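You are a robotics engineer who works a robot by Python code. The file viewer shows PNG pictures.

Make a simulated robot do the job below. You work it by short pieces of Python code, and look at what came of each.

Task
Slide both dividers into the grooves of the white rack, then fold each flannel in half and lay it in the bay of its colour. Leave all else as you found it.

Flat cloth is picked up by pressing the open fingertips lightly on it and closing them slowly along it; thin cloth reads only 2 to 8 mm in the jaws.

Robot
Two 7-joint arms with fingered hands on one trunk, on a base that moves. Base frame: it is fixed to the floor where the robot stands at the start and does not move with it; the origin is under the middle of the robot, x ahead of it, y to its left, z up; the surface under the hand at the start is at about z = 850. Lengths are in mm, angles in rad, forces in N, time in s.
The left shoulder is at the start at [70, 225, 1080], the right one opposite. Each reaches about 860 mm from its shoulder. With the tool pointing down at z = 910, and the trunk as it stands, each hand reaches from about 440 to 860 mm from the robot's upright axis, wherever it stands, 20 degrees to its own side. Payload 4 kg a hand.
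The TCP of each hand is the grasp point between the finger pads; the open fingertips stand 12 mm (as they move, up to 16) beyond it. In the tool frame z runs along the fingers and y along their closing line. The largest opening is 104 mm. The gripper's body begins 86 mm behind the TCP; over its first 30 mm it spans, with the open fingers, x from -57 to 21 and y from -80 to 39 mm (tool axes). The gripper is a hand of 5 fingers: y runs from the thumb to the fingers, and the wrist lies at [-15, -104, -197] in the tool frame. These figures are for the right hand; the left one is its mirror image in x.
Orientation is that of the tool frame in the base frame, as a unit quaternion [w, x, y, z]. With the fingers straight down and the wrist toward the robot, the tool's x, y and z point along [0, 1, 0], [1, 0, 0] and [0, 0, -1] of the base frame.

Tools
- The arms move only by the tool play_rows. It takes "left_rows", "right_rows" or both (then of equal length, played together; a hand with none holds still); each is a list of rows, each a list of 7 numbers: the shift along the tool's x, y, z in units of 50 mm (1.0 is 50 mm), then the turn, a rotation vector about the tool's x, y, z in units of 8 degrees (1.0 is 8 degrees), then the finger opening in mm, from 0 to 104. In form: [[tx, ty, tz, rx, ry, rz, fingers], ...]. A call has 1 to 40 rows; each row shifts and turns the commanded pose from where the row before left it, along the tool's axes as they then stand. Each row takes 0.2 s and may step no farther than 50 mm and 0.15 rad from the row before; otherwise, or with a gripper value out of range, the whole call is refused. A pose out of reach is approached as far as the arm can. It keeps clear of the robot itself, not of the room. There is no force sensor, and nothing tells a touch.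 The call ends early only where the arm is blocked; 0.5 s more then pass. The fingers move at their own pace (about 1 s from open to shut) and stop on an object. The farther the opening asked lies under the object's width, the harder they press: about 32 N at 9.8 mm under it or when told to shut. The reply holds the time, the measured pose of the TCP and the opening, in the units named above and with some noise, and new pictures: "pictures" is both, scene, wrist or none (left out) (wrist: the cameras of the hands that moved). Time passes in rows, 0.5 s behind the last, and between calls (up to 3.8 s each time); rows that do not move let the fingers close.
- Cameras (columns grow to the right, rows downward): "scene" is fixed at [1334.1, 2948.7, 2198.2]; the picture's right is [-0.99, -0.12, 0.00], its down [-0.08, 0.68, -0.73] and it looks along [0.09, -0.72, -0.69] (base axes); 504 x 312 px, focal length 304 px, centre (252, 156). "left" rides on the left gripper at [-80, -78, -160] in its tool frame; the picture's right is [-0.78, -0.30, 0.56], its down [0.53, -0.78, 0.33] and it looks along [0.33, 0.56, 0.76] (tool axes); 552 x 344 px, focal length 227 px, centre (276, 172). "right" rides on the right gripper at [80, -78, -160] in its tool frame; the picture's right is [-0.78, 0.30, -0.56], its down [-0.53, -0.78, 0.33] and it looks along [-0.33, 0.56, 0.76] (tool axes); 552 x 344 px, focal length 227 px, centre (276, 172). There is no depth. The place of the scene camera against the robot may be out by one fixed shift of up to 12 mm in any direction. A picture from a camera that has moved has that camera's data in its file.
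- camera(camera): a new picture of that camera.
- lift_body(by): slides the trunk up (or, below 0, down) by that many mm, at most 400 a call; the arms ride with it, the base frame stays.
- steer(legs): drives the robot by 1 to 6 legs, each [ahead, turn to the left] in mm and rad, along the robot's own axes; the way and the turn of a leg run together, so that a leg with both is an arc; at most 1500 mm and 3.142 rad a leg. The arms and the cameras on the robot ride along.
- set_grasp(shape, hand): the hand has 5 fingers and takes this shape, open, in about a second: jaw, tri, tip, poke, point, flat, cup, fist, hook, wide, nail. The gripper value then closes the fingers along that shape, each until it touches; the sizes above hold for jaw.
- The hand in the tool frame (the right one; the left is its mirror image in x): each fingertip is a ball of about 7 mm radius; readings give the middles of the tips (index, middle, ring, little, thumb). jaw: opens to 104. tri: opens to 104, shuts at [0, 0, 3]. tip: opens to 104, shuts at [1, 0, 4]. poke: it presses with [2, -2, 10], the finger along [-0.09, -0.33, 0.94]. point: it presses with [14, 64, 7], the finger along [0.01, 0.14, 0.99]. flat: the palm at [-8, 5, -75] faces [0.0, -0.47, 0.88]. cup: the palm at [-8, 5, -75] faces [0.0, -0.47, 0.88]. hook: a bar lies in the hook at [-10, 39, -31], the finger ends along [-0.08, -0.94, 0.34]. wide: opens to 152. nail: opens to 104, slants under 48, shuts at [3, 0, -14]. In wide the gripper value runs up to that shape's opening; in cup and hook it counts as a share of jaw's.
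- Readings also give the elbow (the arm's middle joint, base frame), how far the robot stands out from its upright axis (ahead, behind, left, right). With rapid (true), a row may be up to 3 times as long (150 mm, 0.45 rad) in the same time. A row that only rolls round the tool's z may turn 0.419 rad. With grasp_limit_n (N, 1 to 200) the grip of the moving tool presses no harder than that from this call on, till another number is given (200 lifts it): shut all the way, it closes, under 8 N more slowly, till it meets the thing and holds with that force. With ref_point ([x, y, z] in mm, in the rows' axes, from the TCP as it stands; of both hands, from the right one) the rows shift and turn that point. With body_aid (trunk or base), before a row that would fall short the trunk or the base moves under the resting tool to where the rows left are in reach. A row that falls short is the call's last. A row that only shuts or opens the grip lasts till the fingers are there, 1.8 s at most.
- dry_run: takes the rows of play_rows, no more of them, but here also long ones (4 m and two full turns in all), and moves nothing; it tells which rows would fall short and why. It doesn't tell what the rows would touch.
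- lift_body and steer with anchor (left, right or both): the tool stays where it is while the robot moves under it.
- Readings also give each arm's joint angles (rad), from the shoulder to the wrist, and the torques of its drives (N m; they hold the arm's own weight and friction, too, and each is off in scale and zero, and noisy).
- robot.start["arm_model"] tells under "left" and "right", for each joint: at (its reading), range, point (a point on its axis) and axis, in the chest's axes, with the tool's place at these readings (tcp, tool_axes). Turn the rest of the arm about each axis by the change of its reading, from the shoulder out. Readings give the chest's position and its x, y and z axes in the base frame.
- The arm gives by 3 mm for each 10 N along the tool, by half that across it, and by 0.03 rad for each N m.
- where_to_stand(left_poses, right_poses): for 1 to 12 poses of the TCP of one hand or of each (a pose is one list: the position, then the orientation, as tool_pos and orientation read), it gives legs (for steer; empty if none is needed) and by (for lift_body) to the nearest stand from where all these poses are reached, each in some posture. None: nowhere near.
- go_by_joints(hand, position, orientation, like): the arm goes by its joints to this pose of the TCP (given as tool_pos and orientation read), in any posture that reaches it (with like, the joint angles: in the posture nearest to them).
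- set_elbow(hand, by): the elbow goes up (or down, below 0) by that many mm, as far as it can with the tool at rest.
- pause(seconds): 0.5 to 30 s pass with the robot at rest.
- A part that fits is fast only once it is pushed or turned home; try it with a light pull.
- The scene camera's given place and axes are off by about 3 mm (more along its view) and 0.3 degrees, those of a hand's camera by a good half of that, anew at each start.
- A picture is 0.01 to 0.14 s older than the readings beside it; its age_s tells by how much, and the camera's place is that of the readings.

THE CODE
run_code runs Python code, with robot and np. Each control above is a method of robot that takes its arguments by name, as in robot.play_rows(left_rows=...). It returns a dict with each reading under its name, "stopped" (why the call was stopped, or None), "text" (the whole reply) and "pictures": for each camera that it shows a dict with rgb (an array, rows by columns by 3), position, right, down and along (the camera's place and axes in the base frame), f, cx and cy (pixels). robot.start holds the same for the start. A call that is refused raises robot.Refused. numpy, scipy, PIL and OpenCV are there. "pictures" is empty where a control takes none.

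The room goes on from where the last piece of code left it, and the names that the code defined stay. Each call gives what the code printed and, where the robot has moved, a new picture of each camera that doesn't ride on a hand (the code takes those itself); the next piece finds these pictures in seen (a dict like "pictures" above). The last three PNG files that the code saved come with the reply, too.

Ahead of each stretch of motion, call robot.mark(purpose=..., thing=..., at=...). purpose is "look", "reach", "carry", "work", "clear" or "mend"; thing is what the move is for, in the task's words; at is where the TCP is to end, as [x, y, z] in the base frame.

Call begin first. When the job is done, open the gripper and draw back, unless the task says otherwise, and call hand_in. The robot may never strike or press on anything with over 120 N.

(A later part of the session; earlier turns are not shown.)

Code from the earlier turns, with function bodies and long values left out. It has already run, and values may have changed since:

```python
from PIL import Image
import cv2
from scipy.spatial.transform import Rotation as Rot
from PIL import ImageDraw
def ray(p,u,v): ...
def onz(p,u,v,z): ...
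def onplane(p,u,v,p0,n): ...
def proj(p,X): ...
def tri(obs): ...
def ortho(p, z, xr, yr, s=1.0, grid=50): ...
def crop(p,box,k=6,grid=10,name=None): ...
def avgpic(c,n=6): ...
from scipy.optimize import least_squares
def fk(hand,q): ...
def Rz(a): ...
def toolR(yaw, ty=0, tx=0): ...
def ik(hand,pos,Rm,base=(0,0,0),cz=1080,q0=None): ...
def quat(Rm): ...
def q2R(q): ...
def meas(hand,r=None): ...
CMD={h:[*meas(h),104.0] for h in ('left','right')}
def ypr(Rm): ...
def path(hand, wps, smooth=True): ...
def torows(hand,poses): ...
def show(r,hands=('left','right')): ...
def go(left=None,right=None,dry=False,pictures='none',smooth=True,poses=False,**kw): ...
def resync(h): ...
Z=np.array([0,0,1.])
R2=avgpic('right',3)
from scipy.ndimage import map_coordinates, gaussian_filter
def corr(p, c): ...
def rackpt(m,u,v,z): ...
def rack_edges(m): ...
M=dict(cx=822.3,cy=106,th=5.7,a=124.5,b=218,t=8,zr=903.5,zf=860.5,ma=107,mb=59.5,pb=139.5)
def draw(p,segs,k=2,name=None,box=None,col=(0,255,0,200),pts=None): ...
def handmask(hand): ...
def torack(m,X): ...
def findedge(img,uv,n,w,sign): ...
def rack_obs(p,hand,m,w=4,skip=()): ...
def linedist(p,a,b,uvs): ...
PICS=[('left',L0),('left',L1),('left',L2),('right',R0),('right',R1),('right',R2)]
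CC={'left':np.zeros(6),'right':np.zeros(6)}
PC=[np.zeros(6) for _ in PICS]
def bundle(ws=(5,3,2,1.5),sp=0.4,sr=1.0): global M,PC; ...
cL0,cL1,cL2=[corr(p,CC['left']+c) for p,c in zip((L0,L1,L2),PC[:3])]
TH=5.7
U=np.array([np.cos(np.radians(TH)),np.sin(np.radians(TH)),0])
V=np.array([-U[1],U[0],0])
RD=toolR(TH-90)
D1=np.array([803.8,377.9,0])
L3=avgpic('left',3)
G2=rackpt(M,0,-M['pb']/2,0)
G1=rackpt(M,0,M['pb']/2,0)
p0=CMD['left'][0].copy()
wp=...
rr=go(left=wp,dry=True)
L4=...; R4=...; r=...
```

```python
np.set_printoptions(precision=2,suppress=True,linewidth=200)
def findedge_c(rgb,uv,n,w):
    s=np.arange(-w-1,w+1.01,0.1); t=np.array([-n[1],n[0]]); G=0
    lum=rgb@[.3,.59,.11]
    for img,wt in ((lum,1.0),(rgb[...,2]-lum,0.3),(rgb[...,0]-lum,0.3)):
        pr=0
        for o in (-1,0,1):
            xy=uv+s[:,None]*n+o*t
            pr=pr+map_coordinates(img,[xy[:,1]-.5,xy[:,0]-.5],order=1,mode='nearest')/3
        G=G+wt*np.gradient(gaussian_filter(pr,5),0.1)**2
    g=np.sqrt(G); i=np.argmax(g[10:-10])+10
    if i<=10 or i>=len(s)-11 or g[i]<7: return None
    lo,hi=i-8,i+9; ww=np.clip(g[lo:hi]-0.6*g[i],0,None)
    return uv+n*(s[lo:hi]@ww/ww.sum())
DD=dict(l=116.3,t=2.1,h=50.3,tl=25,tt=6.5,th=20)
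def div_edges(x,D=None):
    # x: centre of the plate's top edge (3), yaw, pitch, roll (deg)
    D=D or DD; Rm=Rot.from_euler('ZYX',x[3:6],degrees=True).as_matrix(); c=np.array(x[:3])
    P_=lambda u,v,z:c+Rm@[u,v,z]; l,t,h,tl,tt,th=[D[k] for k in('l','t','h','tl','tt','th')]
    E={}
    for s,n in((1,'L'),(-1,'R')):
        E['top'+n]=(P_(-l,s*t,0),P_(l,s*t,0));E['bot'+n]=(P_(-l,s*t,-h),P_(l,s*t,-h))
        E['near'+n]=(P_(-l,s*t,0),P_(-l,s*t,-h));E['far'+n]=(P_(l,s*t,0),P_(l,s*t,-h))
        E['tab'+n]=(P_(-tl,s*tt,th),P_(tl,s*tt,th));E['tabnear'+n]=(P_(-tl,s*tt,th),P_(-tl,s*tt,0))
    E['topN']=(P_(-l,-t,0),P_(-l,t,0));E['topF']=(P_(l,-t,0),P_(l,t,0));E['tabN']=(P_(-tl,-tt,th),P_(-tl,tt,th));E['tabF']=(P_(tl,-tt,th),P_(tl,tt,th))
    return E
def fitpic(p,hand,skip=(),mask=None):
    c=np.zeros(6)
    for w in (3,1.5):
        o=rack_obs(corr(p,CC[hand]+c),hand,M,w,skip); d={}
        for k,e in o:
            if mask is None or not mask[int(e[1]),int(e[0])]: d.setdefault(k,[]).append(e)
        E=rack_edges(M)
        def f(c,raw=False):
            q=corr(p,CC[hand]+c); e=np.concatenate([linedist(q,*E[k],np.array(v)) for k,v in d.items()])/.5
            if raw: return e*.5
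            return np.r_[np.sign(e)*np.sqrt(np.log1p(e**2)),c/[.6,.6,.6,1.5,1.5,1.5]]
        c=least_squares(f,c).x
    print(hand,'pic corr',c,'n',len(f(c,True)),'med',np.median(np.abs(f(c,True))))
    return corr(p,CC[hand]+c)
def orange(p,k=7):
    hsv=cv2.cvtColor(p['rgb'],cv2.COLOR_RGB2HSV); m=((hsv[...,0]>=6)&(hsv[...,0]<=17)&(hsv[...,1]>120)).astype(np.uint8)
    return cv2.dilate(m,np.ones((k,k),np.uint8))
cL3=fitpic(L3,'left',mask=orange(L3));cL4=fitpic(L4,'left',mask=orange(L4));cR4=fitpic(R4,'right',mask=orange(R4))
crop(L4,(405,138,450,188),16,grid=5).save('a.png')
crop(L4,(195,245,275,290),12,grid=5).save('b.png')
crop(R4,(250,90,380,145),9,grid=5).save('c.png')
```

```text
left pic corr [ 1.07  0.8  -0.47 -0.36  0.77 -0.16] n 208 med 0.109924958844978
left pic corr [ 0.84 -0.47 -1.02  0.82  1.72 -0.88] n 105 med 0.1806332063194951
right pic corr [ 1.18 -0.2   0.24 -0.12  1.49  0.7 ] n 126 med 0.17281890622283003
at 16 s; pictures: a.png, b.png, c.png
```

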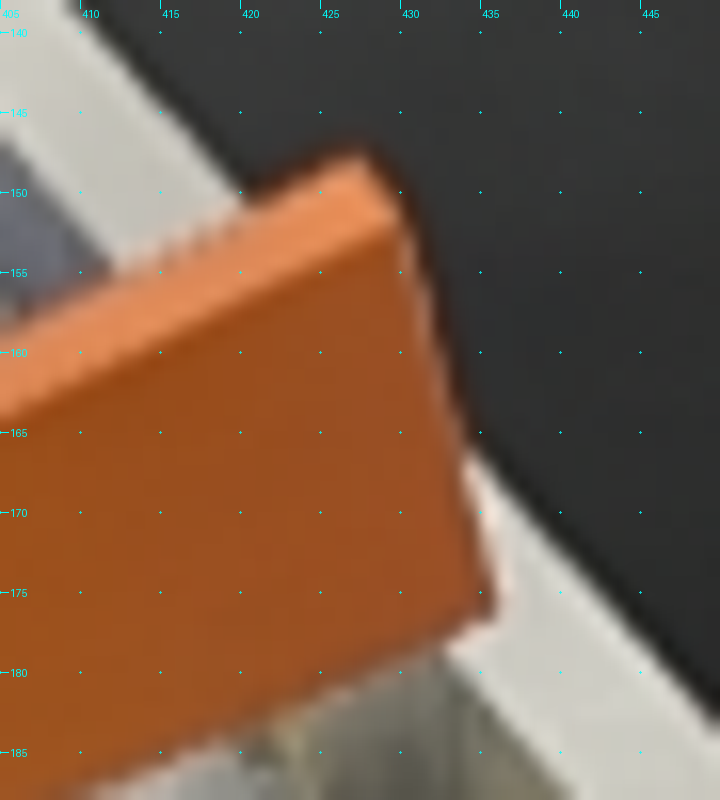

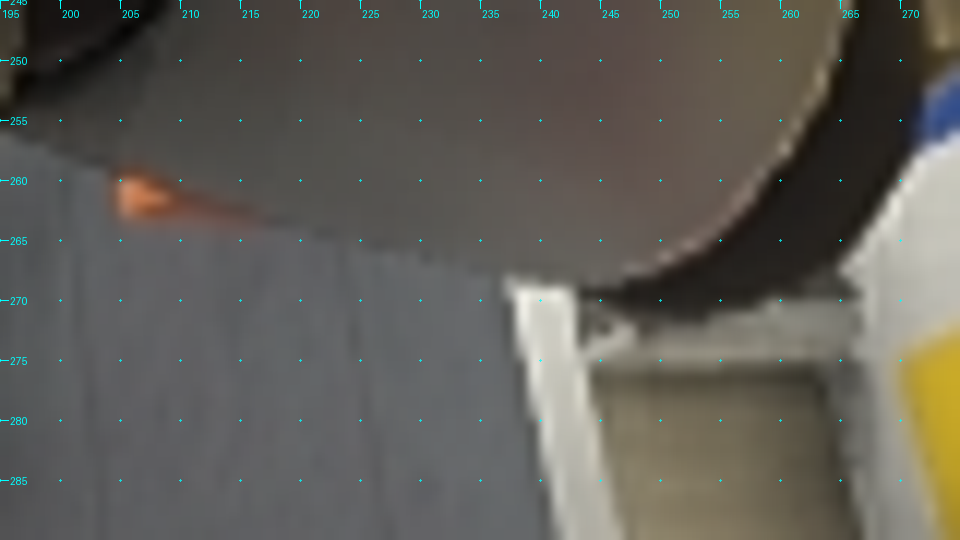

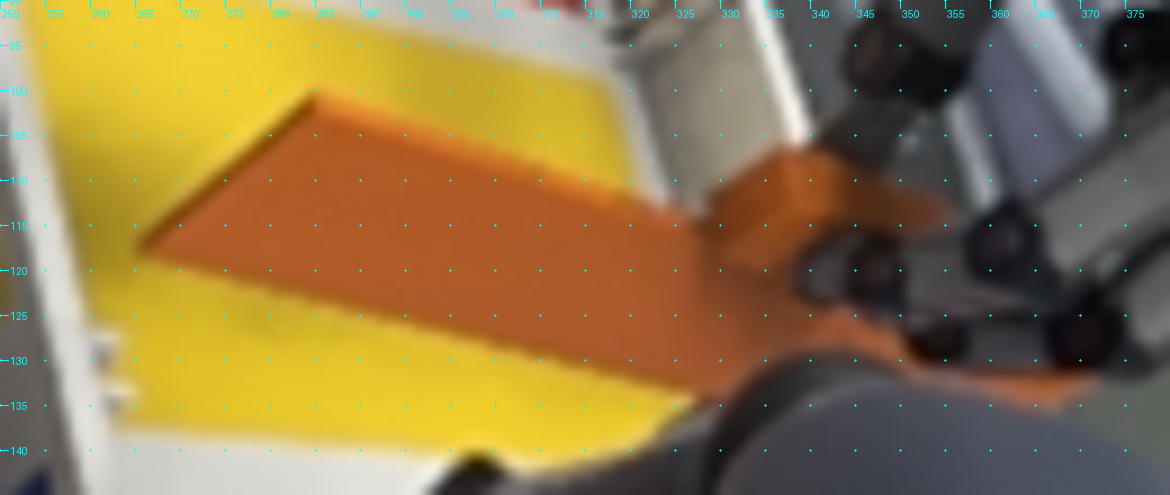

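```python
def div_obs(p,x,spec,w):
    rgb=p['rgb'].astype(float); E=div_edges(x); d={}
    for k,s0,s1,n in spec:
        a,b=E[k]
        for s in np.linspace(s0,s1,n):
            X=a+(b-a)*s; uv=proj(p,X); t=proj(p,X+(b-a)*.01)-uv; t/=np.linalg.norm(t)
            if not(4<uv[0]<548 and 4<uv[1]<340): continue
            e=findedge_c(rgb,uv,np.array([-t[1],t[0]]),w)
            if e is not None: d.setdefault(k,[]).append(e)
    return {k:np.array(v) for k,v in d.items()}
SPL=[('topR',.02,.36,14),('topL',.02,.36,14),('botL',.02,.42,16),('nearL',.15,.9,8),('topN',.45,.55,2),('tabR',.08,.25,4)]
SPR=[('topL',.03,.33,10),('botR',.03,.40,14),('nearL',.15,.85,8)]
def fitdiv(x0,views,ptobs=(),ws=(2,1.3,1.3),prior=None):
    x=np.array(x0,float)
    def ptres(x):
        E=div_edges(x); return np.concatenate([(proj(p,E[k][i])-uv)/sg for p,k,i,uv,sg in ptobs]) if ptobs else np.zeros(0)
    if len(ptobs)>3: x=least_squares(lambda y:np.r_[ptres(y),(y-x0)/20],x).x
    for w in ws:
        OBS=[(p,div_obs(p,x,sp,w)) for p,sp in views]
        def f(y,raw=False):
            E=div_edges(y); e=[(k,linedist(p,*E[k],v)) for p,o in OBS for k,v in o.items()]
            if raw: return e
            e=np.concatenate([v for k,v in e])/.5
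            return np.r_[np.sign(e)*np.sqrt(np.log1p(e**2)),ptres(y),(y-x0)/(20 if prior is None else np.array(prior))]
        s=least_squares(f,x); x=s.x
    print('edge res',[(k,len(v),round(float(v.mean()),2)) for k,v in f(x,True)],'pt',ptres(x))
    print('sd',np.sqrt(np.diag(np.linalg.inv(s.jac.T@s.jac))))
    return x
def report(x,g):
    E=div_edges(x)
    for nm,k,i in (('near bot','bot',0),('far bot','bot',1),('near top','top',0),('far top','top',1)):
        X=torack(M,(E[k+'L'][i]+E[k+'R'][i])/2); print(nm,X-[0,g*M['pb']/2,0])
    print('pose',x)
x4=fitdiv([832,38,965,3.5,0,0],[(cL4,SPL),(cR4,SPR)],
  [(cL4,'topL',0,(430.5,151.8),.5),(cL4,'topR',0,(427.6,147.2),.5),(cL4,'botL',0,(436.2,176.4),.5),(cL4,'topL',1,(204.9,263.1),.4),(cR4,'botR',0,(265.6,118.5),1),(cR4,'topL',0,(284.5,99.8),1)])
report(x4,-1)
draw(cL4,list(div_edges(x4).values())+list(rack_edges(M).values()),5,'a.png',(195,130,450,290))
draw(cR4,list(div_edges(x4).values()),8,'b.png',(250,90,390,150))
print(R2['position'],R4['position'])
```

```text
edge res [('topR', 14, -0.62), ('topL', 14, 0.36), ('botL', 13, 0.01), ('nearL', 7, -0.05), ('topN', 2, 0.17), ('tabR', 4, -0.24), ('topL', 9, 1.09), ('botR', 14, -0.4), ('nearL', 8, -0.21)] pt [ 0.22 -0.08 -1.27 -0.19  0.32  0.2   0.04  0.73 -0.25  0.63  0.49 -0.4 ]
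sd [0.14 0.16 0.27 0.11 0.17 0.2 ]
near bot [-117.54   11.22  920.19]
far bot [114.22  -6.62 911.81]
near top [-115.86    9.46  970.43]
far top [115.9   -8.38 962.05]
pose [830.43  37.51 966.24   1.35   2.06   1.85]
[ 531.9 -156.1 1169.9] [ 530.9 -156.4 1170.4]
at 16 s; pictures: a.png, b.png
```

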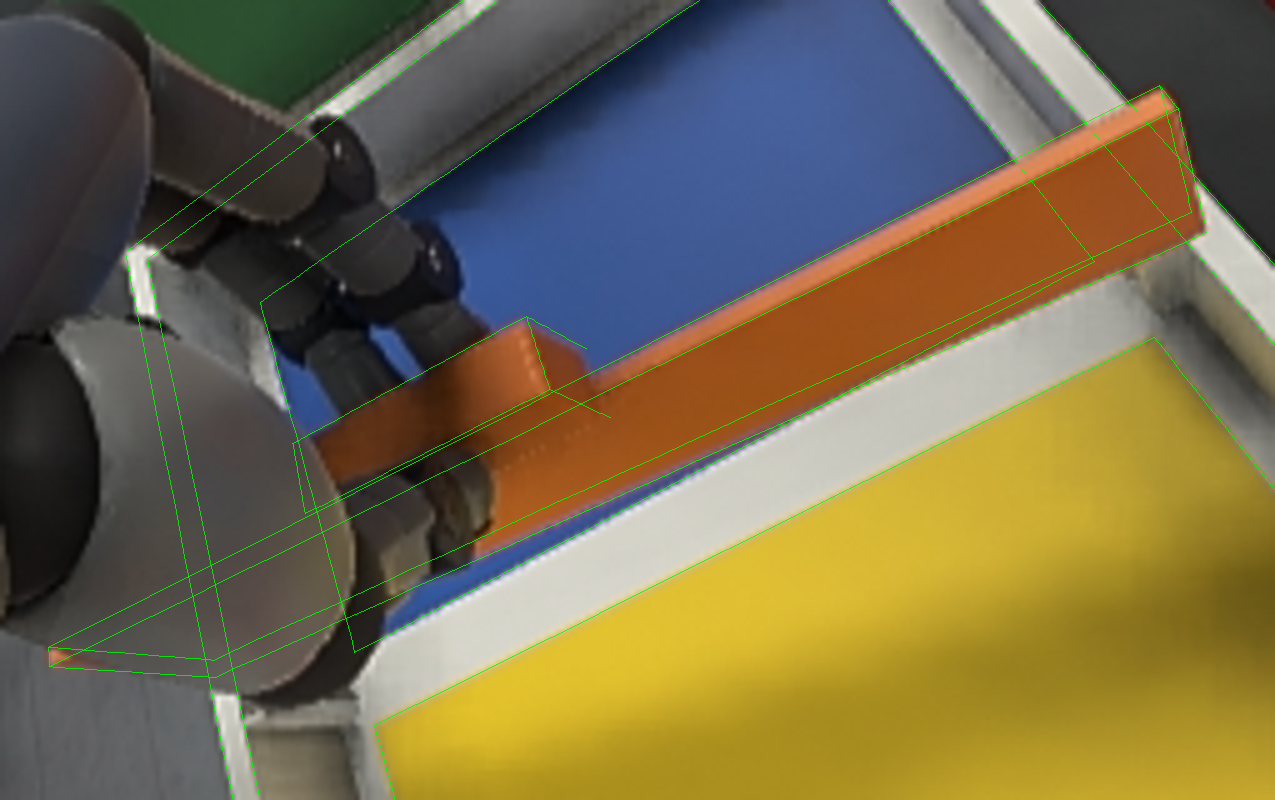

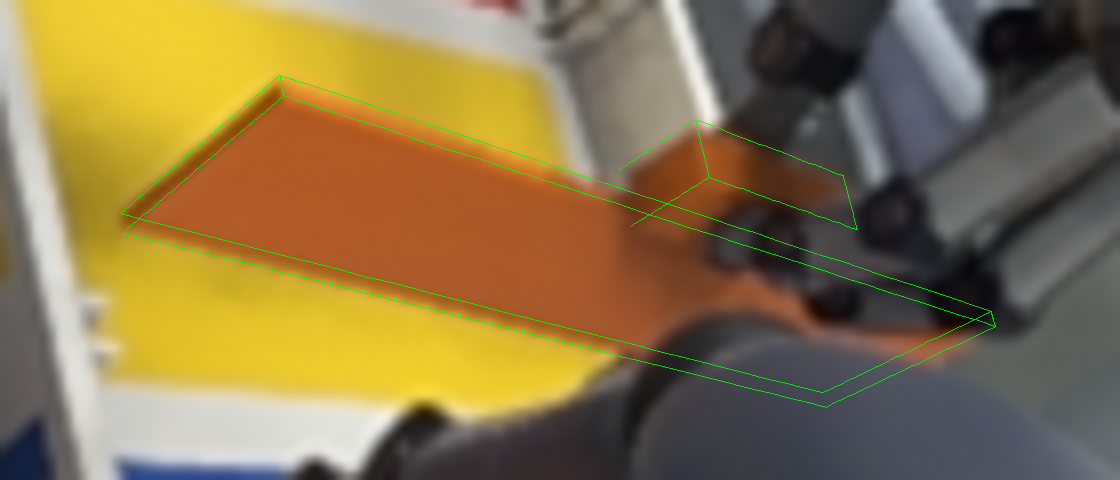

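```python
PICS+= [('left',L3)]
OB=bundle(ws=(2,1.5))
cs=[corr(p,CC[h]+c) for (h,p),c in zip(PICS,PC)]
cL0,cL1,cL2,cR0,cR1,cR2,cL3=cs
cL4=fitpic(L4,'left',mask=orange(L4));cR4=fitpic(R4,'right',mask=orange(R4))
xa=np.array([803.8,377.9,913.4,5.6,0,0]);xb=np.array([796.2,448,913.6,5.6,0,0])
tabs=[('tabL',.15,.85,5),('tabR',.15,.85,5),('tabN',.35,.65,2),('tabF',.35,.65,2)]
VA=[(cL2,[('topR',.02,.33,12),('topL',.02,.33,12),('botL',.02,.22,8),('nearL',.15,.9,8),('topN',.45,.55,2),('tabR',.1,.9,6)]),
    (cL1,[('topR',.02,.33,10),('topR',.7,.97,10),('botL',.02,.2,6),('nearR',.2,.8,3),('topF',.5,.5,1),('tabR',.15,.85,5),('tabN',.35,.65,2)]),
    (cL0,[('topL',.02,.2,6),('topL',.75,.97,6),('nearL',.2,.8,5),('topF',.5,.5,1)])]
VB=[(cL3,[('topR',.02,.33,12),('topL',.02,.2,8),('topR',.65,.85,8),('topN',.45,.55,2)]+tabs),
    (cL2,[('topR',.02,.33,12),('topL',.02,.2,8),('topR',.65,.9,8),('topN',.45,.55,2)]+tabs),
    (cL1,[('topL',.02,.2,6),('topL',.75,.97,8),('botR',.02,.2,6),('topF',.5,.5,1),('tabL',.15,.85,5),('tabN',.35,.65,2)]),
    (cL0,[('topL',.02,.2,6),('topL',.75,.97,6),('nearL',.2,.8,5),('botR',.02,.2,6),('topF',.5,.5,1)])]
keys=list(DD)
for it in range(3):
    OA=[(p,div_obs(p,xa,sp,1.5)) for p,sp in VA];OBb=[(p,div_obs(p,xb,sp,1.5)) for p,sp in VB];OC=[(p,div_obs(p,x4,sp,1.8)) for p,sp in [(cL4,SPL)]]
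    def f(y,raw=False):
        D=dict(zip(keys,y[18:])); e=[]
        for x,O in ((y[:6],OA),(y[6:12],OBb),(y[12:18],OC)):
            E=div_edges(x,D); e+=[(k,linedist(p,*E[k],v)) for p,o in O for k,v in o.items()]
        if raw: return e
        e=np.concatenate([v for k,v in e])/.5
        E=div_edges(y[12:18],D)
        return np.r_[np.sign(e)*np.sqrt(np.log1p(e**2)),(proj(cL4,E['topL'][1])-(204.9,263.1))/.4,(proj(cR4,E['botR'][0])-(265.6,118.5))/1,y[[4,5,10,11]]/1.0]
    s=least_squares(f,np.r_[xa,xb,x4,[DD[k] for k in keys]]); xa,xb,x4=s.x[:6],s.x[6:12],s.x[12:18]; DD=dict(zip(keys,s.x[18:]))
print(DD,xa,xb,x4); print([(k,len(v),round(float(v.mean()),2)) for k,v in f(s.x,True)])
report(x4,-1)
x4b=fitdiv(x4,[(cL4,SPL),(cR4,SPR[1:])],[(cL4,'topL',1,(204.9,263.1),.4)]);report(x4b,-1)
def rackortho(p,z,ur,vr,s=12,name=None):
    us=np.arange(ur[1],ur[0],-1/s); vs=np.arange(vr[1],vr[0],-1/s); Vv,Uu=np.meshgrid(vs,us)
    th=np.radians(M['th']); W=np.stack([M['cx']+Uu*np.cos(th)-Vv*np.sin(th),M['cy']+Uu*np.sin(th)+Vv*np.cos(th),np.full_like(Uu,z)],-1)
    uv=proj(p,W).astype(np.float32); im=Image.fromarray(cv2.remap(p['rgb'],uv[...,0]-.5,uv[...,1]-.5,cv2.INTER_CUBIC)); d=ImageDraw.Draw(im,'RGBA')
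    g=5 if s>6 else 20
    for u in range(int(np.ceil(ur[0]/g))*g,int(ur[1])+1,g): d.line([(0,(ur[1]-u)*s),(im.width,(ur[1]-u)*s)],fill=(0,200,255,70)); d.text((1,(ur[1]-u)*s),str(u),fill=(0,90,255,255))
    for v in range(int(np.ceil(vr[0]/g))*g,int(vr[1])+1,g): d.line([((vr[1]-v)*s,0),((vr[1]-v)*s,im.height)],fill=(0,200,255,70)); d.text(((vr[1]-v)*s+1,1),str(v),fill=(0,90,255,255))
    if name: im.save(name)
    return im
ims=[rackortho(cR1,M['zr'],(100,130),(-88,-53)),rackortho(cR1,M['zr'],(100,130),(53,88)),rackortho(cL1,M['zr'],(100,130),(53,88)),rackortho(cR1,M['zr'],(-130,-100),(-88,-53)),rackortho(cL2,M['zr'],(-130,-100),(53,88)),rackortho(cR0,M['zr'],(-130,-100),(53,88))]
def tile(ims,nc,name):
    w=max(i.width for i in ims);h=max(i.height for i in ims); T=Image.new('RGB',(w*nc,h*((len(ims)+nc-1)//nc)))
    for i,im in enumerate(ims): T.paste(im,(w*(i%nc),h*(i//nc)))
    T.save(name)
tile(ims,3,'a.png')
```

```text
{'cx': 823.18, 'cy': 107.08, 'th': 5.75, 'a': 125.31, 'b': 218.93, 't': 8.18, 'zr': 901.73, 'zf': 859.84, 'ma': 107.38, 'mb': 60.64, 'pb': 141.37}
{'left': array([-1.28, -0.86,  2.34, -1.23, -0.5 , -1.1 ]), 'right': array([-0.82,  0.3 , -1.26, -0.21, -0.47,  1.34])}
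[[ 0.09  0.07  0.13 -0.43 -0.13  0.35]
 [-0.22 -0.09 -0.25  0.84  0.01 -0.23]
 [-0.41 -0.4   0.4  -0.18 -0.42 -0.29]
 [-0.25 -0.02  0.14 -0.61 -0.81  0.4 ]
 [ 0.07  0.05 -0.04  0.14  0.17 -0.31]
 [ 0.14 -0.01 -0.14  0.45  0.59  0.06]
 [ 0.48  0.37 -0.22 -0.36  0.49  0.05]]
[(133, 0.1), (119, 0.08), (232, 0.1), (167, 0.08), (145, 0.09), (164, 0.22), (207, 0.1)]
left pic corr [ 0.48 -0.52 -1.08  0.8   1.1  -0.5 ] n 105 med 0.15811175364869712
right pic corr [ 1.14 -0.23  0.24 -0.07  1.47  0.65] n 126 med 0.17737319738358792
{'l': np.float64(116.48375058594574), 't': np.float64(1.9049429089138814), 'h': np.float64(49.32934091046621), 'tl': np.float64(24.568475050832994), 'tt': np.float64(6.816073032341454), 'th': np.float64(18.95846942465524)} [803.7  377.26 913.22   5.75  -0.07   0.32] [796.81 447.26 914.15   5.76  -0.64  -0.43] [830.33  37.11 966.03   1.34   1.97   2.31]
[('topR', 12, 0.11), ('topL', 12, -0.05), ('botL', 8, -0.03), ('nearL', 8, -0.03), ('topN', 2, 0.1), ('tabR', 6, 0.02), ('topR', 20, 0.09), ('botL', 6, 0.03), ('nearR', 3, -0.06), ('topF', 1, -0.1), ('tabR', 5, -0.13), ('tabN', 2, -0.01), ('topL', 12, -0.08), ('nearL', 5, 0.1), ('topF', 1, 0.04), ('topR', 19, 0.07), ('topL', 5, -0.08), ('topN', 2, 0.12), ('tabL', 5, 0.03), ('tabR', 5, 0.13), ('tabN', 2, 0.25), ('tabF', 2, 0.13), ('topR', 20, -0.06), ('topL', 8, -0.87), ('topN', 2, -0.21), ('tabL', 5, -0.03), ('tabR', 5, -0.27), ('tabN', 2, -0.11), ('tabF', 2, 0.04), ('topL', 14, -0.1), ('botR', 6, 0.04), ('topF', 1, -0.76), ('tabL', 5, 0.16), ('tabN', 2, -0.53), ('topL', 11, 0.07), ('nearL', 5, -0.04), ('botR', 6, 0.09), ('topF', 1, 0.5), ('topR', 14, -0.25), ('topL', 14, 0.22), ('botL', 14, -0.2), ('nearL', 8, -0.2), ('topN', 2, 0.16), ('tabR', 4, -0.0)]
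near bot [-117.5    11.43  920.78]
far bot [114.63  -6.5  912.76]
near top [-115.97    9.32  970.04]
far top [116.17  -8.61 962.02]
pose [830.33  37.11 966.03   1.34   1.97   2.31]
edge res [('topR', 14, -0.27), ('topL', 14, 0.19), ('botL', 13, -0.1), ('nearL', 7, -0.1), ('topN', 2, 0.05), ('tabR', 4, 0.0), ('botR', 14, -0.05), ('nearL', 8, -0.24)] pt [-0.08  0.23]
sd [0.16 0.15 0.26 0.11 0.18 0.21]
near bot [-117.45   11.49  921.04]
far bot [114.68  -6.48 912.75]
near top [-115.85    9.38  970.29]
far top [116.27  -8.59 962.01]
pose [830.43  37.16 966.15   1.33   2.04   2.3 ]
at 16 s; pictures: a.png
```

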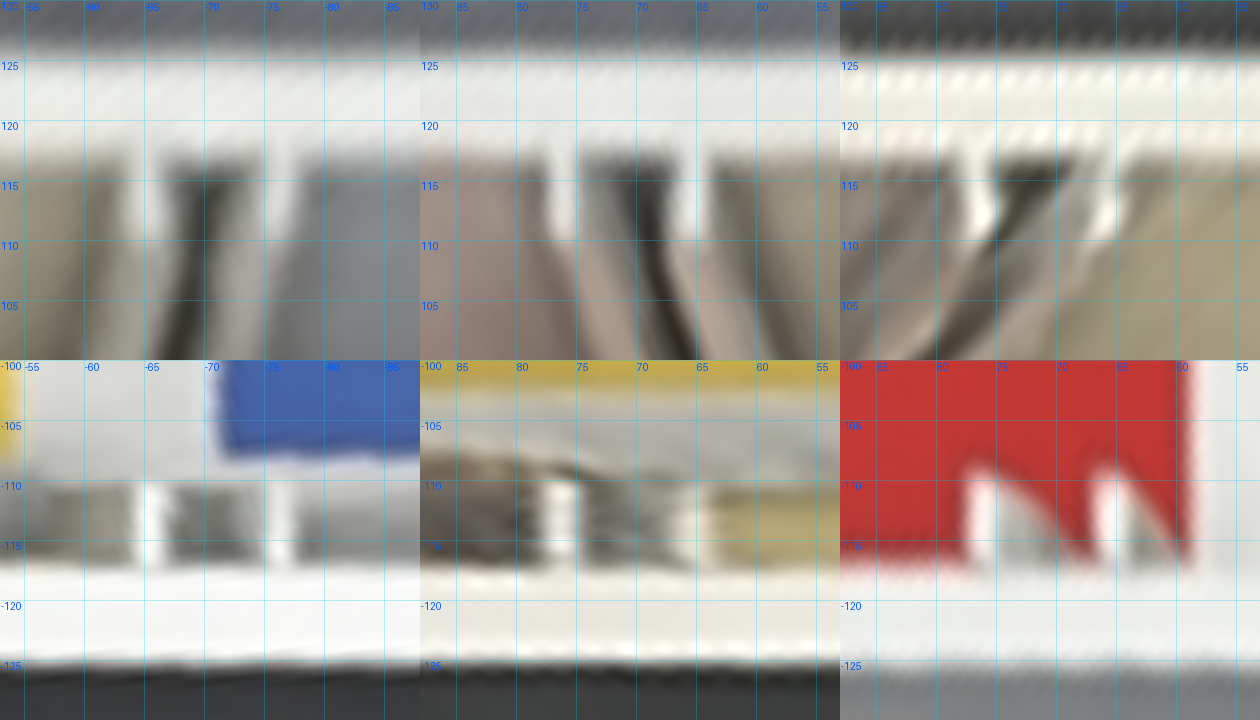

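```python
def divpose(g,u,zbot,pitch=0,v=0):
    # bottom-edge centre at rack (u, g*pb/2+v, zbot)
    Rm=Rot.from_euler('ZYX',[M['th'],pitch,0],degrees=True).as_matrix()
    c=rackpt(M,u,g*M['pb']/2+v,zbot)+Rm@[0,0,DD['h']]
    return np.r_[c,M['th'],pitch,0]
def toolfor(xdes,xnow,cmd=None):
    p,Rm=(cmd or CMD['left'])[:2]
    dR=Rot.from_euler('ZYX',xdes[3:],degrees=True).as_matrix()@Rot.from_euler('ZYX',xnow[3:],degrees=True).as_matrix().T
    return xdes[:3]+dR@(p-xnow[:3]),dR@Rm
xd=divpose(-1,-1.0,906.5,1.2); p,Rm=toolfor(xd,x4b); print(p,ypr(Rm))
robot.mark(purpose='carry',thing='first divider',at=list(p))
r=go(left=[(p,Rm,0,4)]); print(r['left_fingertips'])
def lookdiv(x0,g,far=None):
    global La,Ra,cLa,cRa
    La=avgpic('left',4);Ra=avgpic('right',4)
    cLa=fitpic(La,'left',mask=orange(La));cRa=fitpic(Ra,'right',mask=orange(Ra))
    x=fitdiv(x0,[(cLa,SPL),(cRa,SPR[1:])],[(cLa,'topL',1,far,.4)] if far else (),ws=(2.5,1.5,1.3)); report(x,g)
    draw(cLa,list(div_edges(x).values()),5,'a.png',(195,130,450,290))
    tile([crop(La,(195,245,275,290),8,grid=5),crop(La,(400,150,455,195),8,grid=5),draw(cRa,list(div_edges(x).values()),5,None,(240,10,368,160)) if g>0 else draw(cRa,list(div_edges(x).values()),5,None,(250,90,378,162))],2,'b.png')
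    return x
x5=lookdiv(xd,-1)
```

```text
[830.09  37.1  969.66] [-79.8    0.66  -2.36]
t 17.3 stopped None
left [830.7  37.9 968.3] [-79.89   0.38  -2.22] grip 11.5 err [ 0.61  0.8  -1.36] q [1.401, 0.072, -0.831, 0.939, 1.339, -1.443, -0.578] tq [20.11, -0.48, 5.19, 4.21, 0.21, 0.74, 0.0] elbow [606.9, 333.4, 1039.0]
[[-8.3, 11.4, 3.2], [9.7, 13.0, 2.7], [25.5, -5.6, -65.9], [37.5, -6.2, -70.1], [1.7, -10.9, 1.1]]
left pic corr [-0.67 -0.93 -0.78  1.69 -0.97 -1.16] n 112 med 0.18302137191000156
right pic corr [ 1.13 -0.2   0.17  0.04  1.67  0.55] n 128 med 0.17306029079375218
edge res [('topR', 14, -0.22), ('topL', 14, 0.19), ('botL', 15, 0.01), ('nearL', 8, -0.09), ('topN', 2, -0.1), ('tabR', 4, -0.06), ('botR', 14, -0.04), ('nearL', 8, -0.16)] pt []
sd [0.2  0.25 0.49 0.17 0.33 0.18]
near bot [-117.18   -0.58  908.92]
far bot [115.73   0.42 903.9 ]
near top [-116.12   -0.72  958.24]
far top [116.79   0.27 953.22]
pose [830.62  36.56 955.73   6.     1.23   0.18]
at 17 s; pictures: scene, a.png, b.png
```

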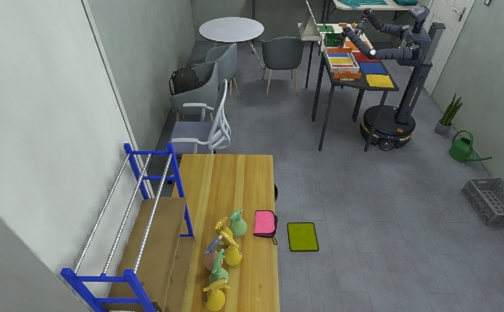

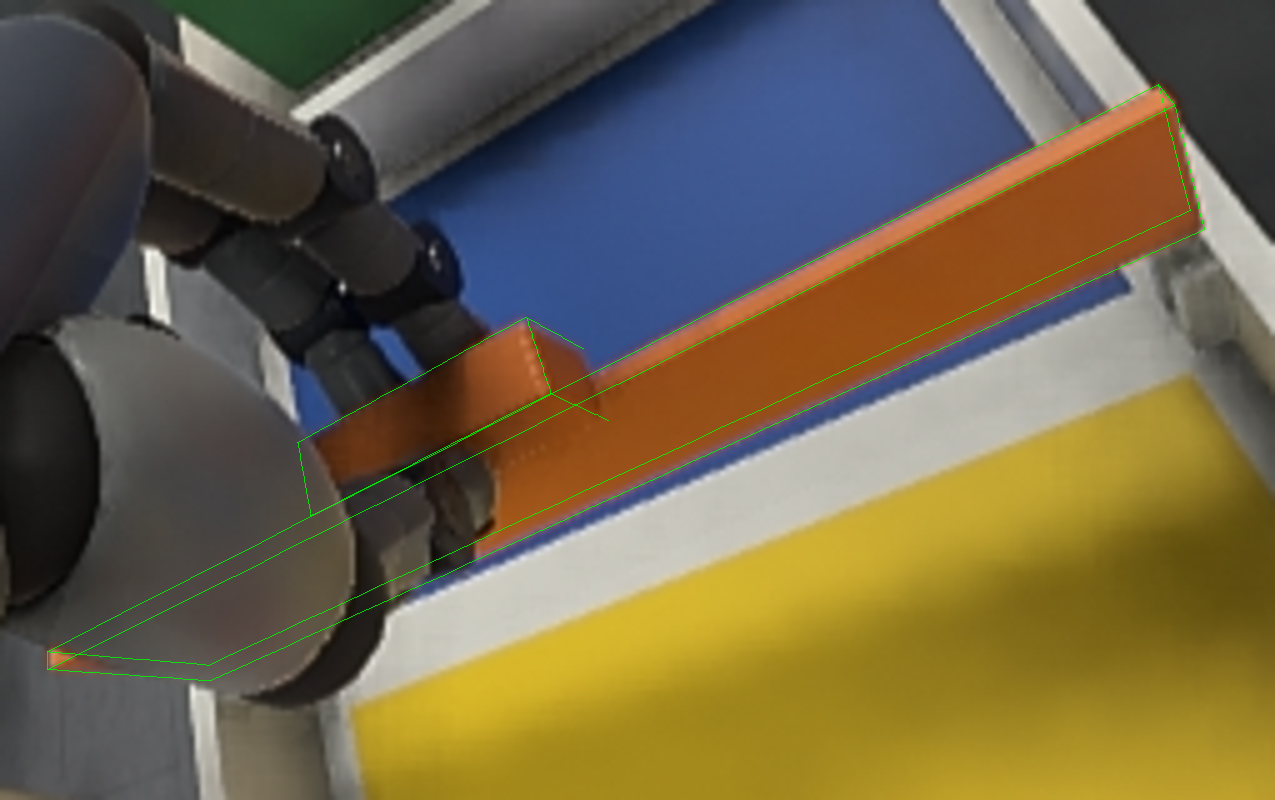

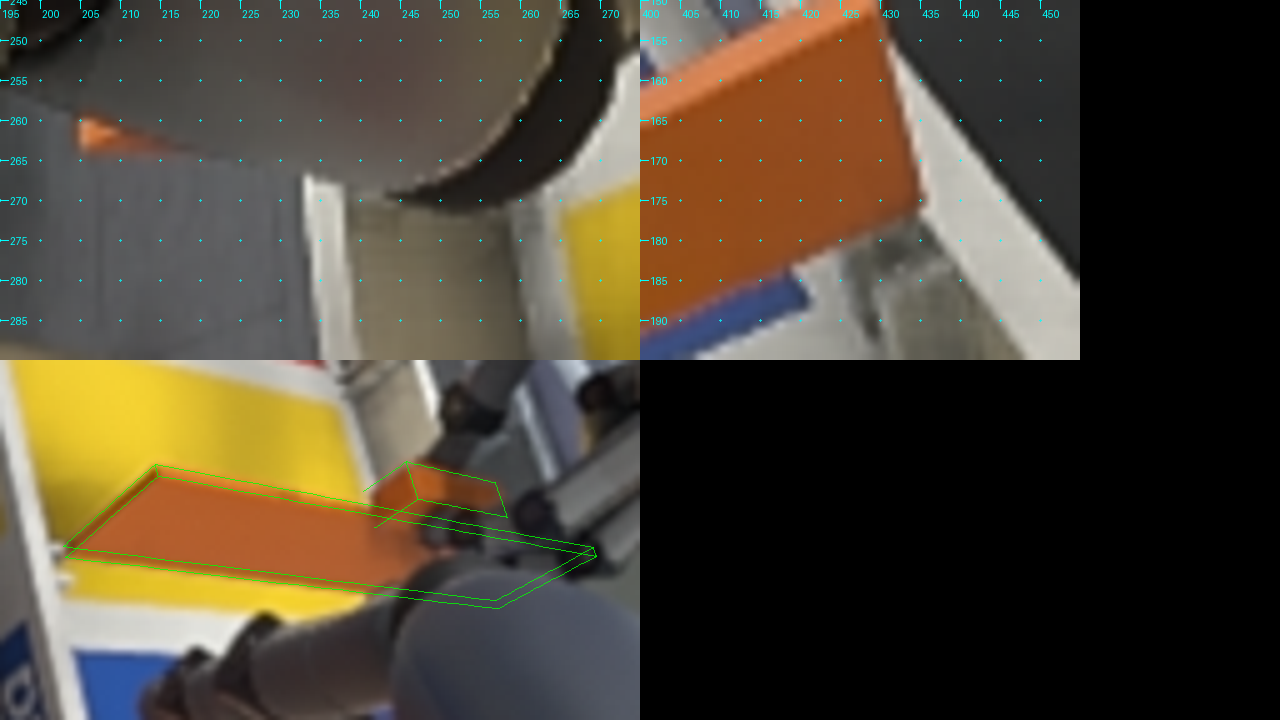

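```python
c0=list(CMD['left'])
seq=[(divpose(-1,-0.6,902.0,1.2),2),(divpose(-1,0.2,900.0,0.8),2),(divpose(-1,0.2,896,0.2),2),(divpose(-1,0.0,888,0),2)]
wp=[(*toolfor(x,x5,c0),0,n) for x,n in seq]
robot.mark(purpose='work',thing='first divider',at=list(wp[-1][0]))
r=go(left=wp); print(r['left_fingertips'])
x6=lookdiv(seq[-1][0],-1)
```

```text
t 19.3 stopped None
left [832.   37.9 953.1] [-79.5    1.8   -2.93] grip 10.8 err [2.57 0.6  1.85] q [1.358, 0.094, -0.836, 0.995, 1.314, -1.407, -0.572] tq [16.64, -3.82, 3.52, 4.94, 1.27, -0.76, 0.14] elbow [603.4, 341.8, 1026.4]
[[-8.6, 11.0, 3.1], [5.0, 12.1, 4.0], [25.5, -5.6, -65.9], [37.5, -6.2, -70.1], [0.8, -10.0, 1.8]]
left pic corr [-0.67 -0.7   0.22  1.65 -1.38 -1.33] n 105 med 0.15227804518119115
right pic corr [ 0.4  -0.55  0.02  1.42  0.6   0.96] n 133 med 0.15203356462491513
edge res [('topR', 12, 0.04), ('botL', 15, 0.01), ('nearL', 8, 0.03), ('topN', 2, -0.04), ('botR', 14, -0.0)] pt []
sd [0.16 0.42 0.53 0.26 0.36 0.29]
near bot [-117.78    0.98  896.49]
far bot [114.68  -2.11 881.51]
near top [-114.59    2.61  945.68]
far top [117.87  -0.48 930.71]
pose [831.79  37.97 938.2    4.99   3.69  -1.94]
at 19 s; pictures: scene, a.png, b.png
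```

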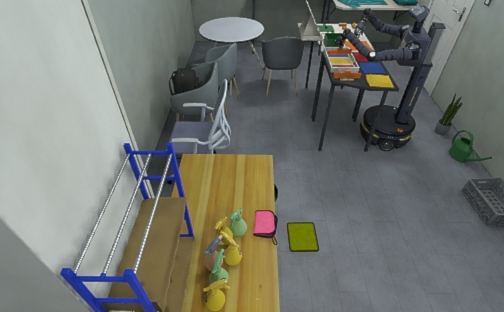

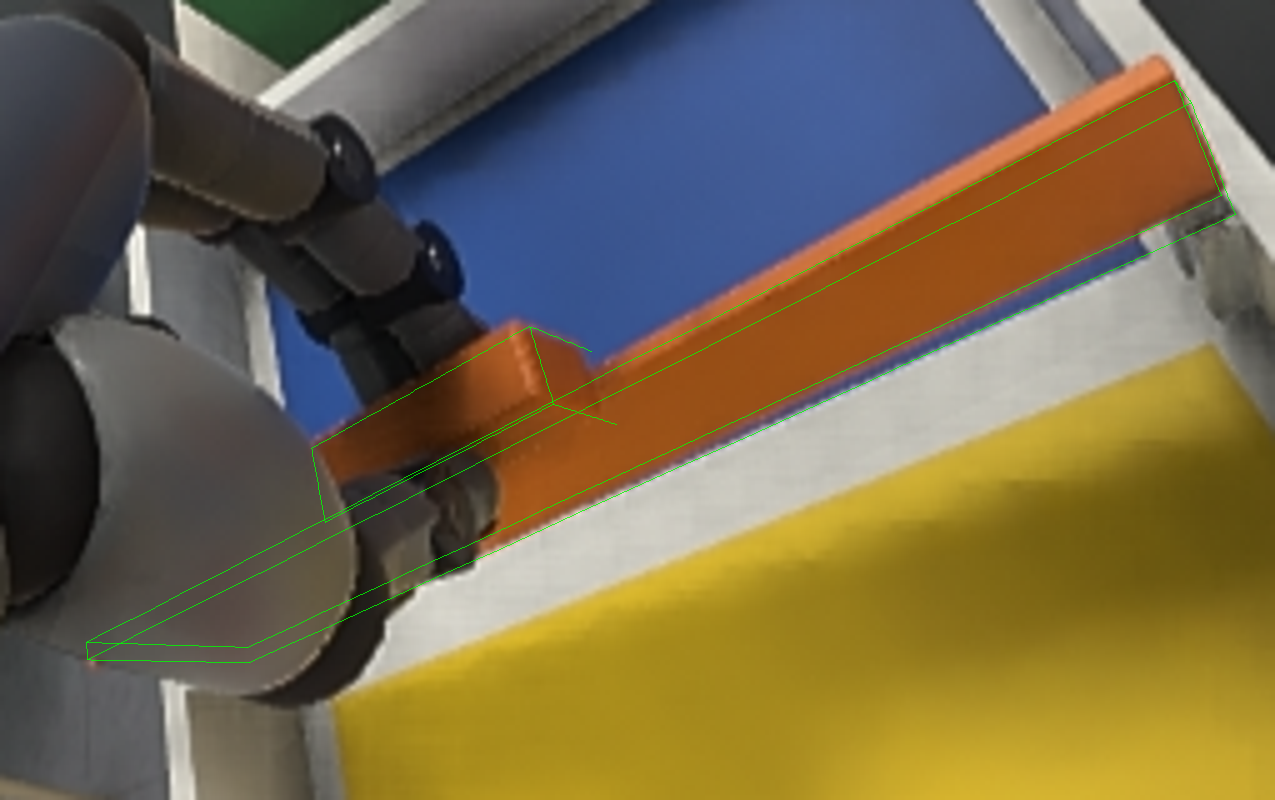

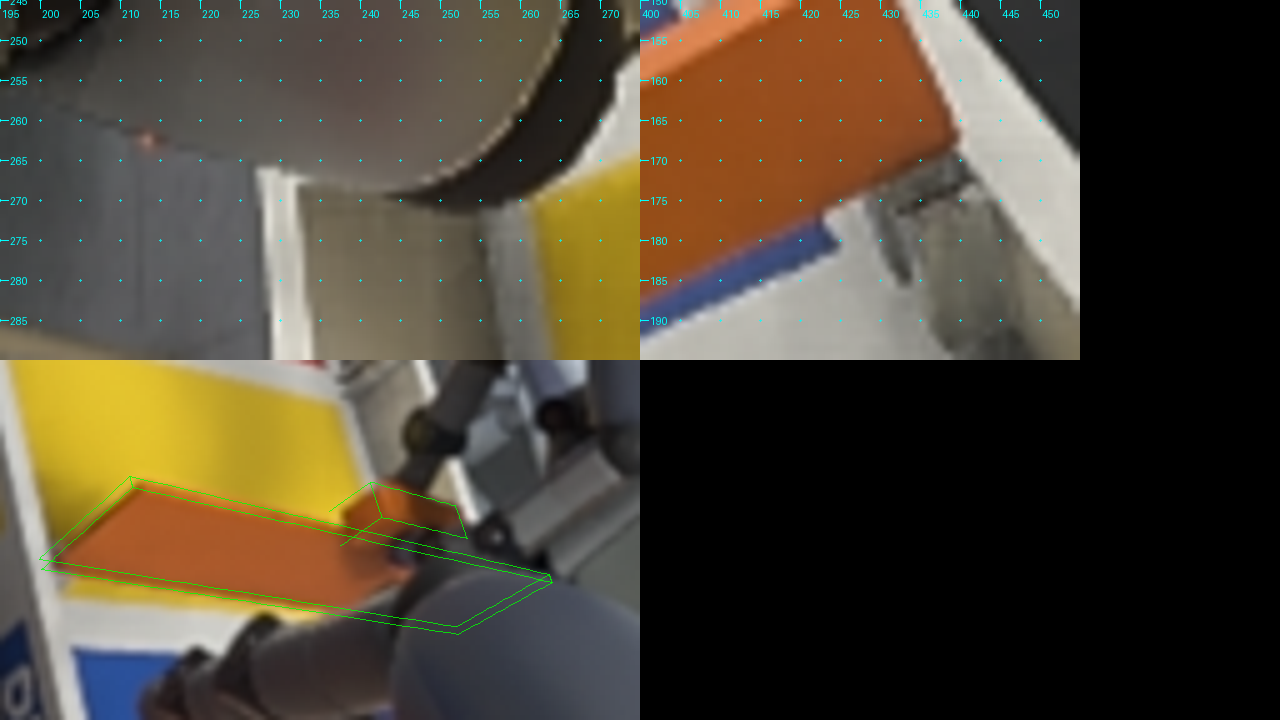

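```python
crop(La,(410,130,455,185),18,grid=5,name='a.png')
crop(Ra,(250,105,290,145),20,grid=5,name='b.png')
x6=fitdiv(x6,[(cLa,SPL),(cRa,SPR[1:])],
  [(cLa,'topL',0,(430.5,145.3),.7),(cLa,'topR',0,(427.3,140.7),.7),(cLa,'botL',0,(440.2,168.3),.7),(cLa,'topL',1,(213.2,263.2),.5)],ws=(1.8,1.3,1.3))
report(x6,-1)
draw(cLa,list(div_edges(x6).values())+list(rack_edges(M).values()),5,'c.png',(195,130,450,290))
```

```text
edge res [('topR', 14, -0.15), ('topL', 14, 0.19), ('botL', 12, -0.06), ('nearL', 8, 0.05), ('topN', 2, -0.3), ('tabR', 4, 0.02), ('botR', 14, -0.11), ('nearL', 8, -0.26)] pt [-0.69 -1.   -1.07 -0.61  0.65 -0.28 -0.79 -0.07]
sd [0.13 0.18 0.3  0.13 0.19 0.2 ]
near bot [-118.51   -1.81  899.9 ]
far bot [113.72  -0.42 881.49]
near top [-114.62   -0.49  949.06]
far top [117.61   0.9  930.65]
pose [831.73  37.1  939.86   6.1    4.53  -1.51]
at 19 s; pictures: a.png, b.png, c.png
```

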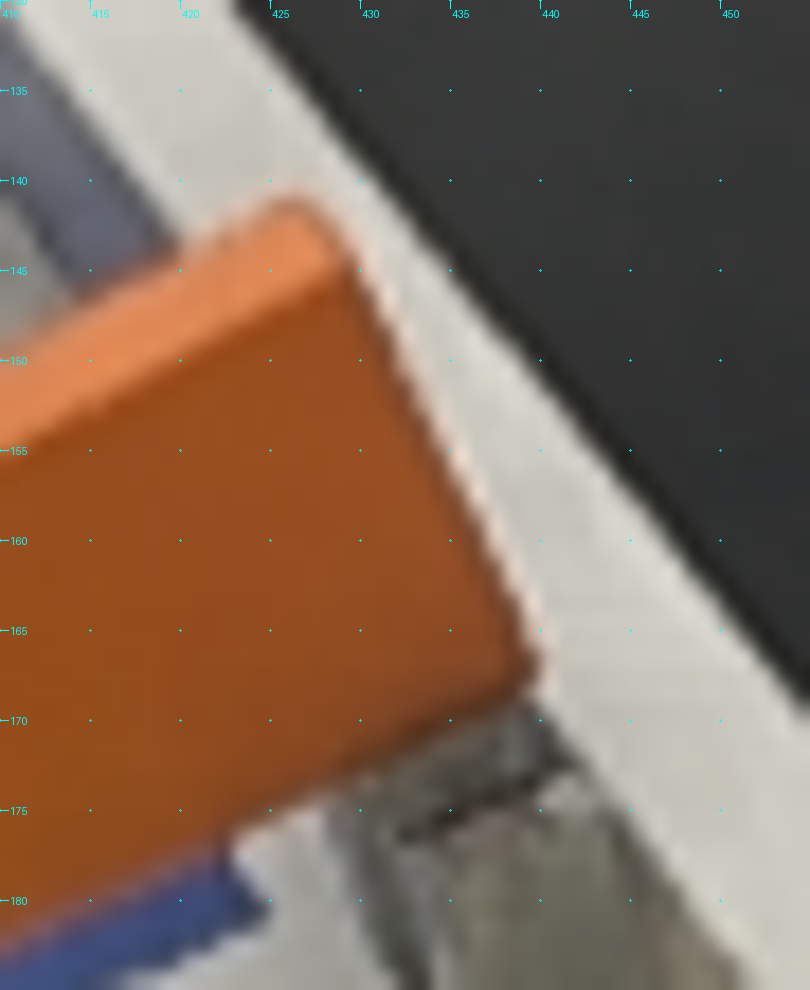

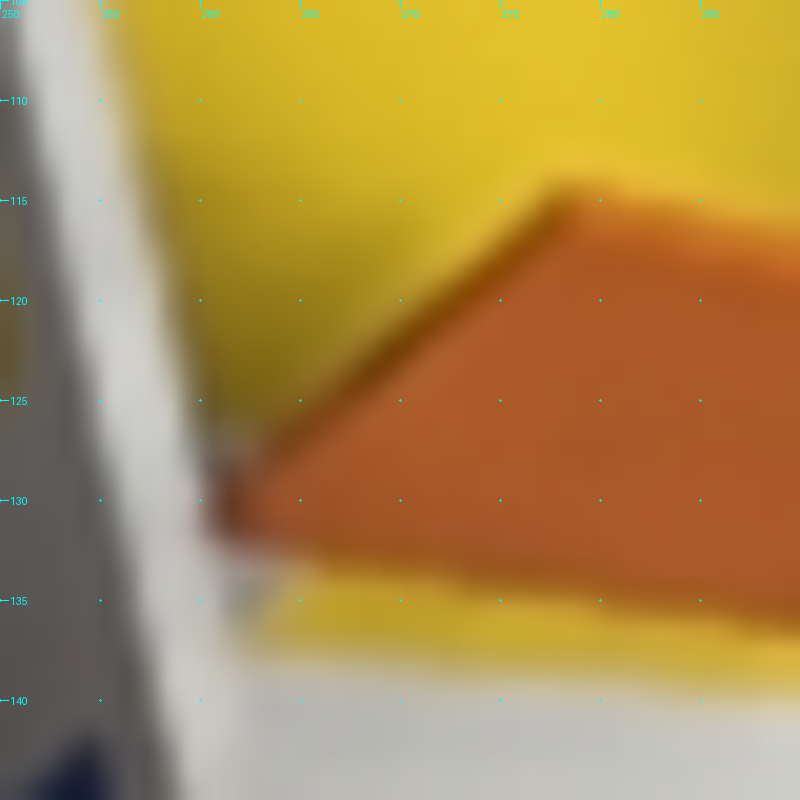

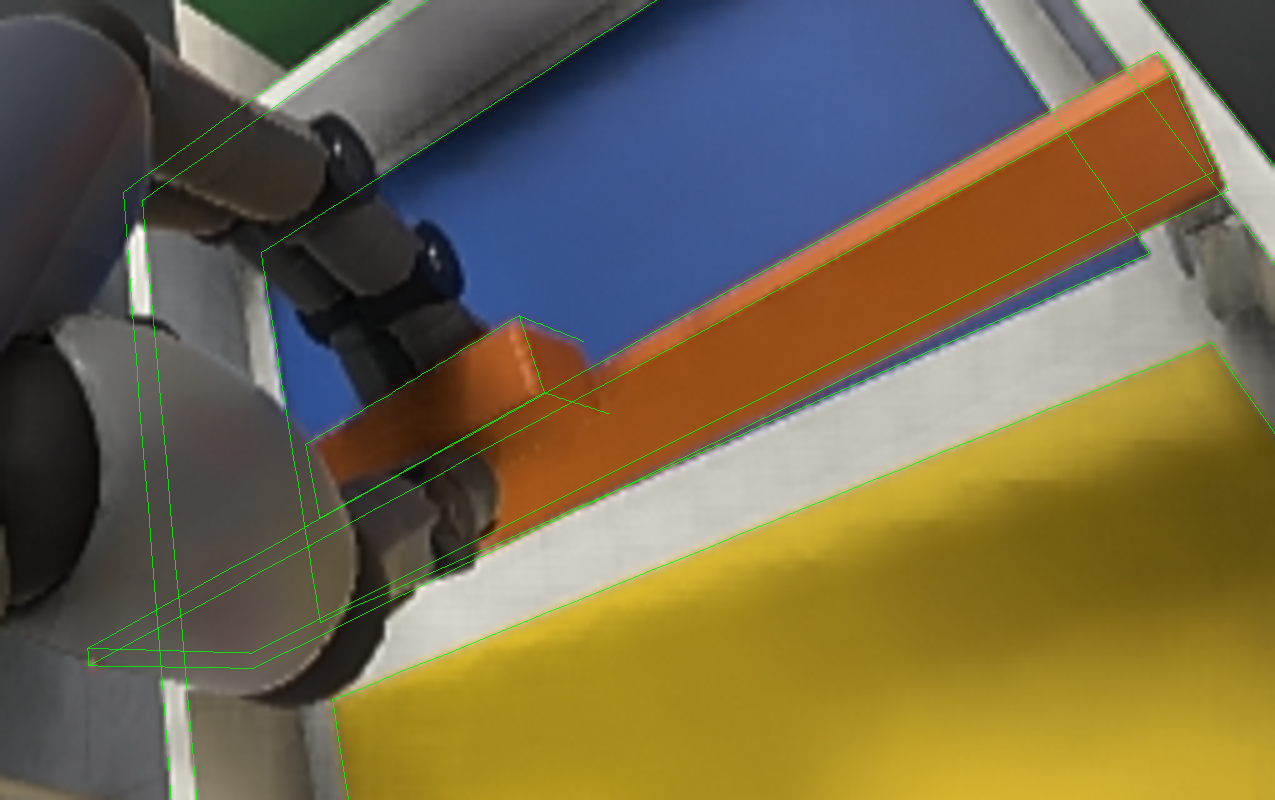

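```python
xd=divpose(-1,1.4,901.0,1.2,v=0.3)
p,Rm=toolfor(xd,x5,c0)
robot.mark(purpose='mend',thing='first divider',at=list(p))
r=go(left=[(p,Rm,0,3)]); print(r['left_fingertips'])
La=avgpic('left',4);Ra=avgpic('right',4)
def lookdiv(x0,g,new=True,far=None):
    global La,Ra,cLa,cRa
    if new: La=avgpic('left',4);Ra=avgpic('right',4)
    cLa=fitpic(La,'left',mask=orange(La));cRa=fitpic(Ra,'right',mask=orange(Ra))
    # corner start values from the orange mask
    m=orange(La,1); m[:, :330]=0; m[:100]=0; m[230:]=0
    n,lab,st,_=cv2.connectedComponentsWithStats(m); m=lab==1+np.argmax(st[1:,4]); vv,uu=np.nonzero(m); P_=np.stack([uu+.5,vv+.5],1)
    tr=P_[np.argmax(P_@[.55,-.83])]; bl=P_[np.argmax(P_@[.9,.44])]
    print('corners',tr,bl)
    def f(y):
        E=div_edges(y); return np.r_[proj(cLa,E['topR'][0])-tr,proj(cLa,E['botL'][0])-bl,(y-x0)/[2,2,2,3,3,2]]
    x1=least_squares(f,np.array(x0,float)).x
    x=fitdiv(x1,[(cLa,SPL),(cRa,SPR[1:])],[(cLa,'topL',1,far,.4)] if far else (),ws=(2.2,1.5,1.3)); report(x,g)
    E=div_edges(x); a,b=torack(M,(E['farL'][0]+E['farR'][0])/2),torack(M,(E['farL'][1]+E['farR'][1])/2)
    print('far face at rim u',np.interp(M['zr'],[b[2],a[2]],[b[0],a[0]]),'wall',M['a']-M['t'])
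    draw(cLa,list(E.values()),5,'a.png',(195,130,450,290))
    tile([crop(La,(195,245,275,290),8,grid=5),crop(La,(400,150,455,195),8,grid=5),draw(cRa,list(E.values()),5,None,(235,10,363,90)) if g>0 else draw(cRa,list(E.values()),5,None,(250,90,378,162))],2,'b.png')
    return x
x7=lookdiv(xd,-1,new=False)
```

```text
t 20.4 stopped None
left [831.3  37.  964.3] [-80.     0.8   -2.72] grip 11.5 err [-0.81 -0.87  0.05] q [1.388, 0.077, -0.826, 0.951, 1.332, -1.433, -0.585] tq [19.91, -0.15, 5.35, 4.29, 0.17, 0.66, 0.0] elbow [604.7, 336.3, 1034.2]
[[-9.2, 11.0, 2.7], [6.8, 10.3, 2.3], [25.5, -5.6, -65.9], [37.5, -6.2, -70.1], [-0.8, -11.3, 1.6]]
left pic corr [ 0.14  0.06  0.31 -0.31  0.   -1.94] n 112 med 0.1826057359549793
right pic corr [-0.74  0.29 -0.05 -0.41 -1.73  0.19] n 122 med 0.15357137673056087
corners [425.5 139.5] [430.5 165.5]
edge res [('topR', 14, -0.15), ('topL', 14, 0.18), ('botL', 16, -0.0), ('nearL', 7, -0.07), ('topN', 2, -0.04), ('tabR', 4, -0.11), ('botR', 14, -0.03), ('nearL', 8, -0.08)] pt []
sd [0.23 0.26 0.5  0.18 0.34 0.18]
near bot [-117.53   -9.84  904.75]
far bot [115.07   2.57 900.83]
near top [-116.88   -6.53  953.97]
far top [115.73   5.88 950.04]
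pose [829.73  36.37 952.01   8.81   0.97  -3.8 ]
far face at rim u 115.0859425120521 wall 117.1329301642566
at 20 s; pictures: scene, a.png, b.png
```

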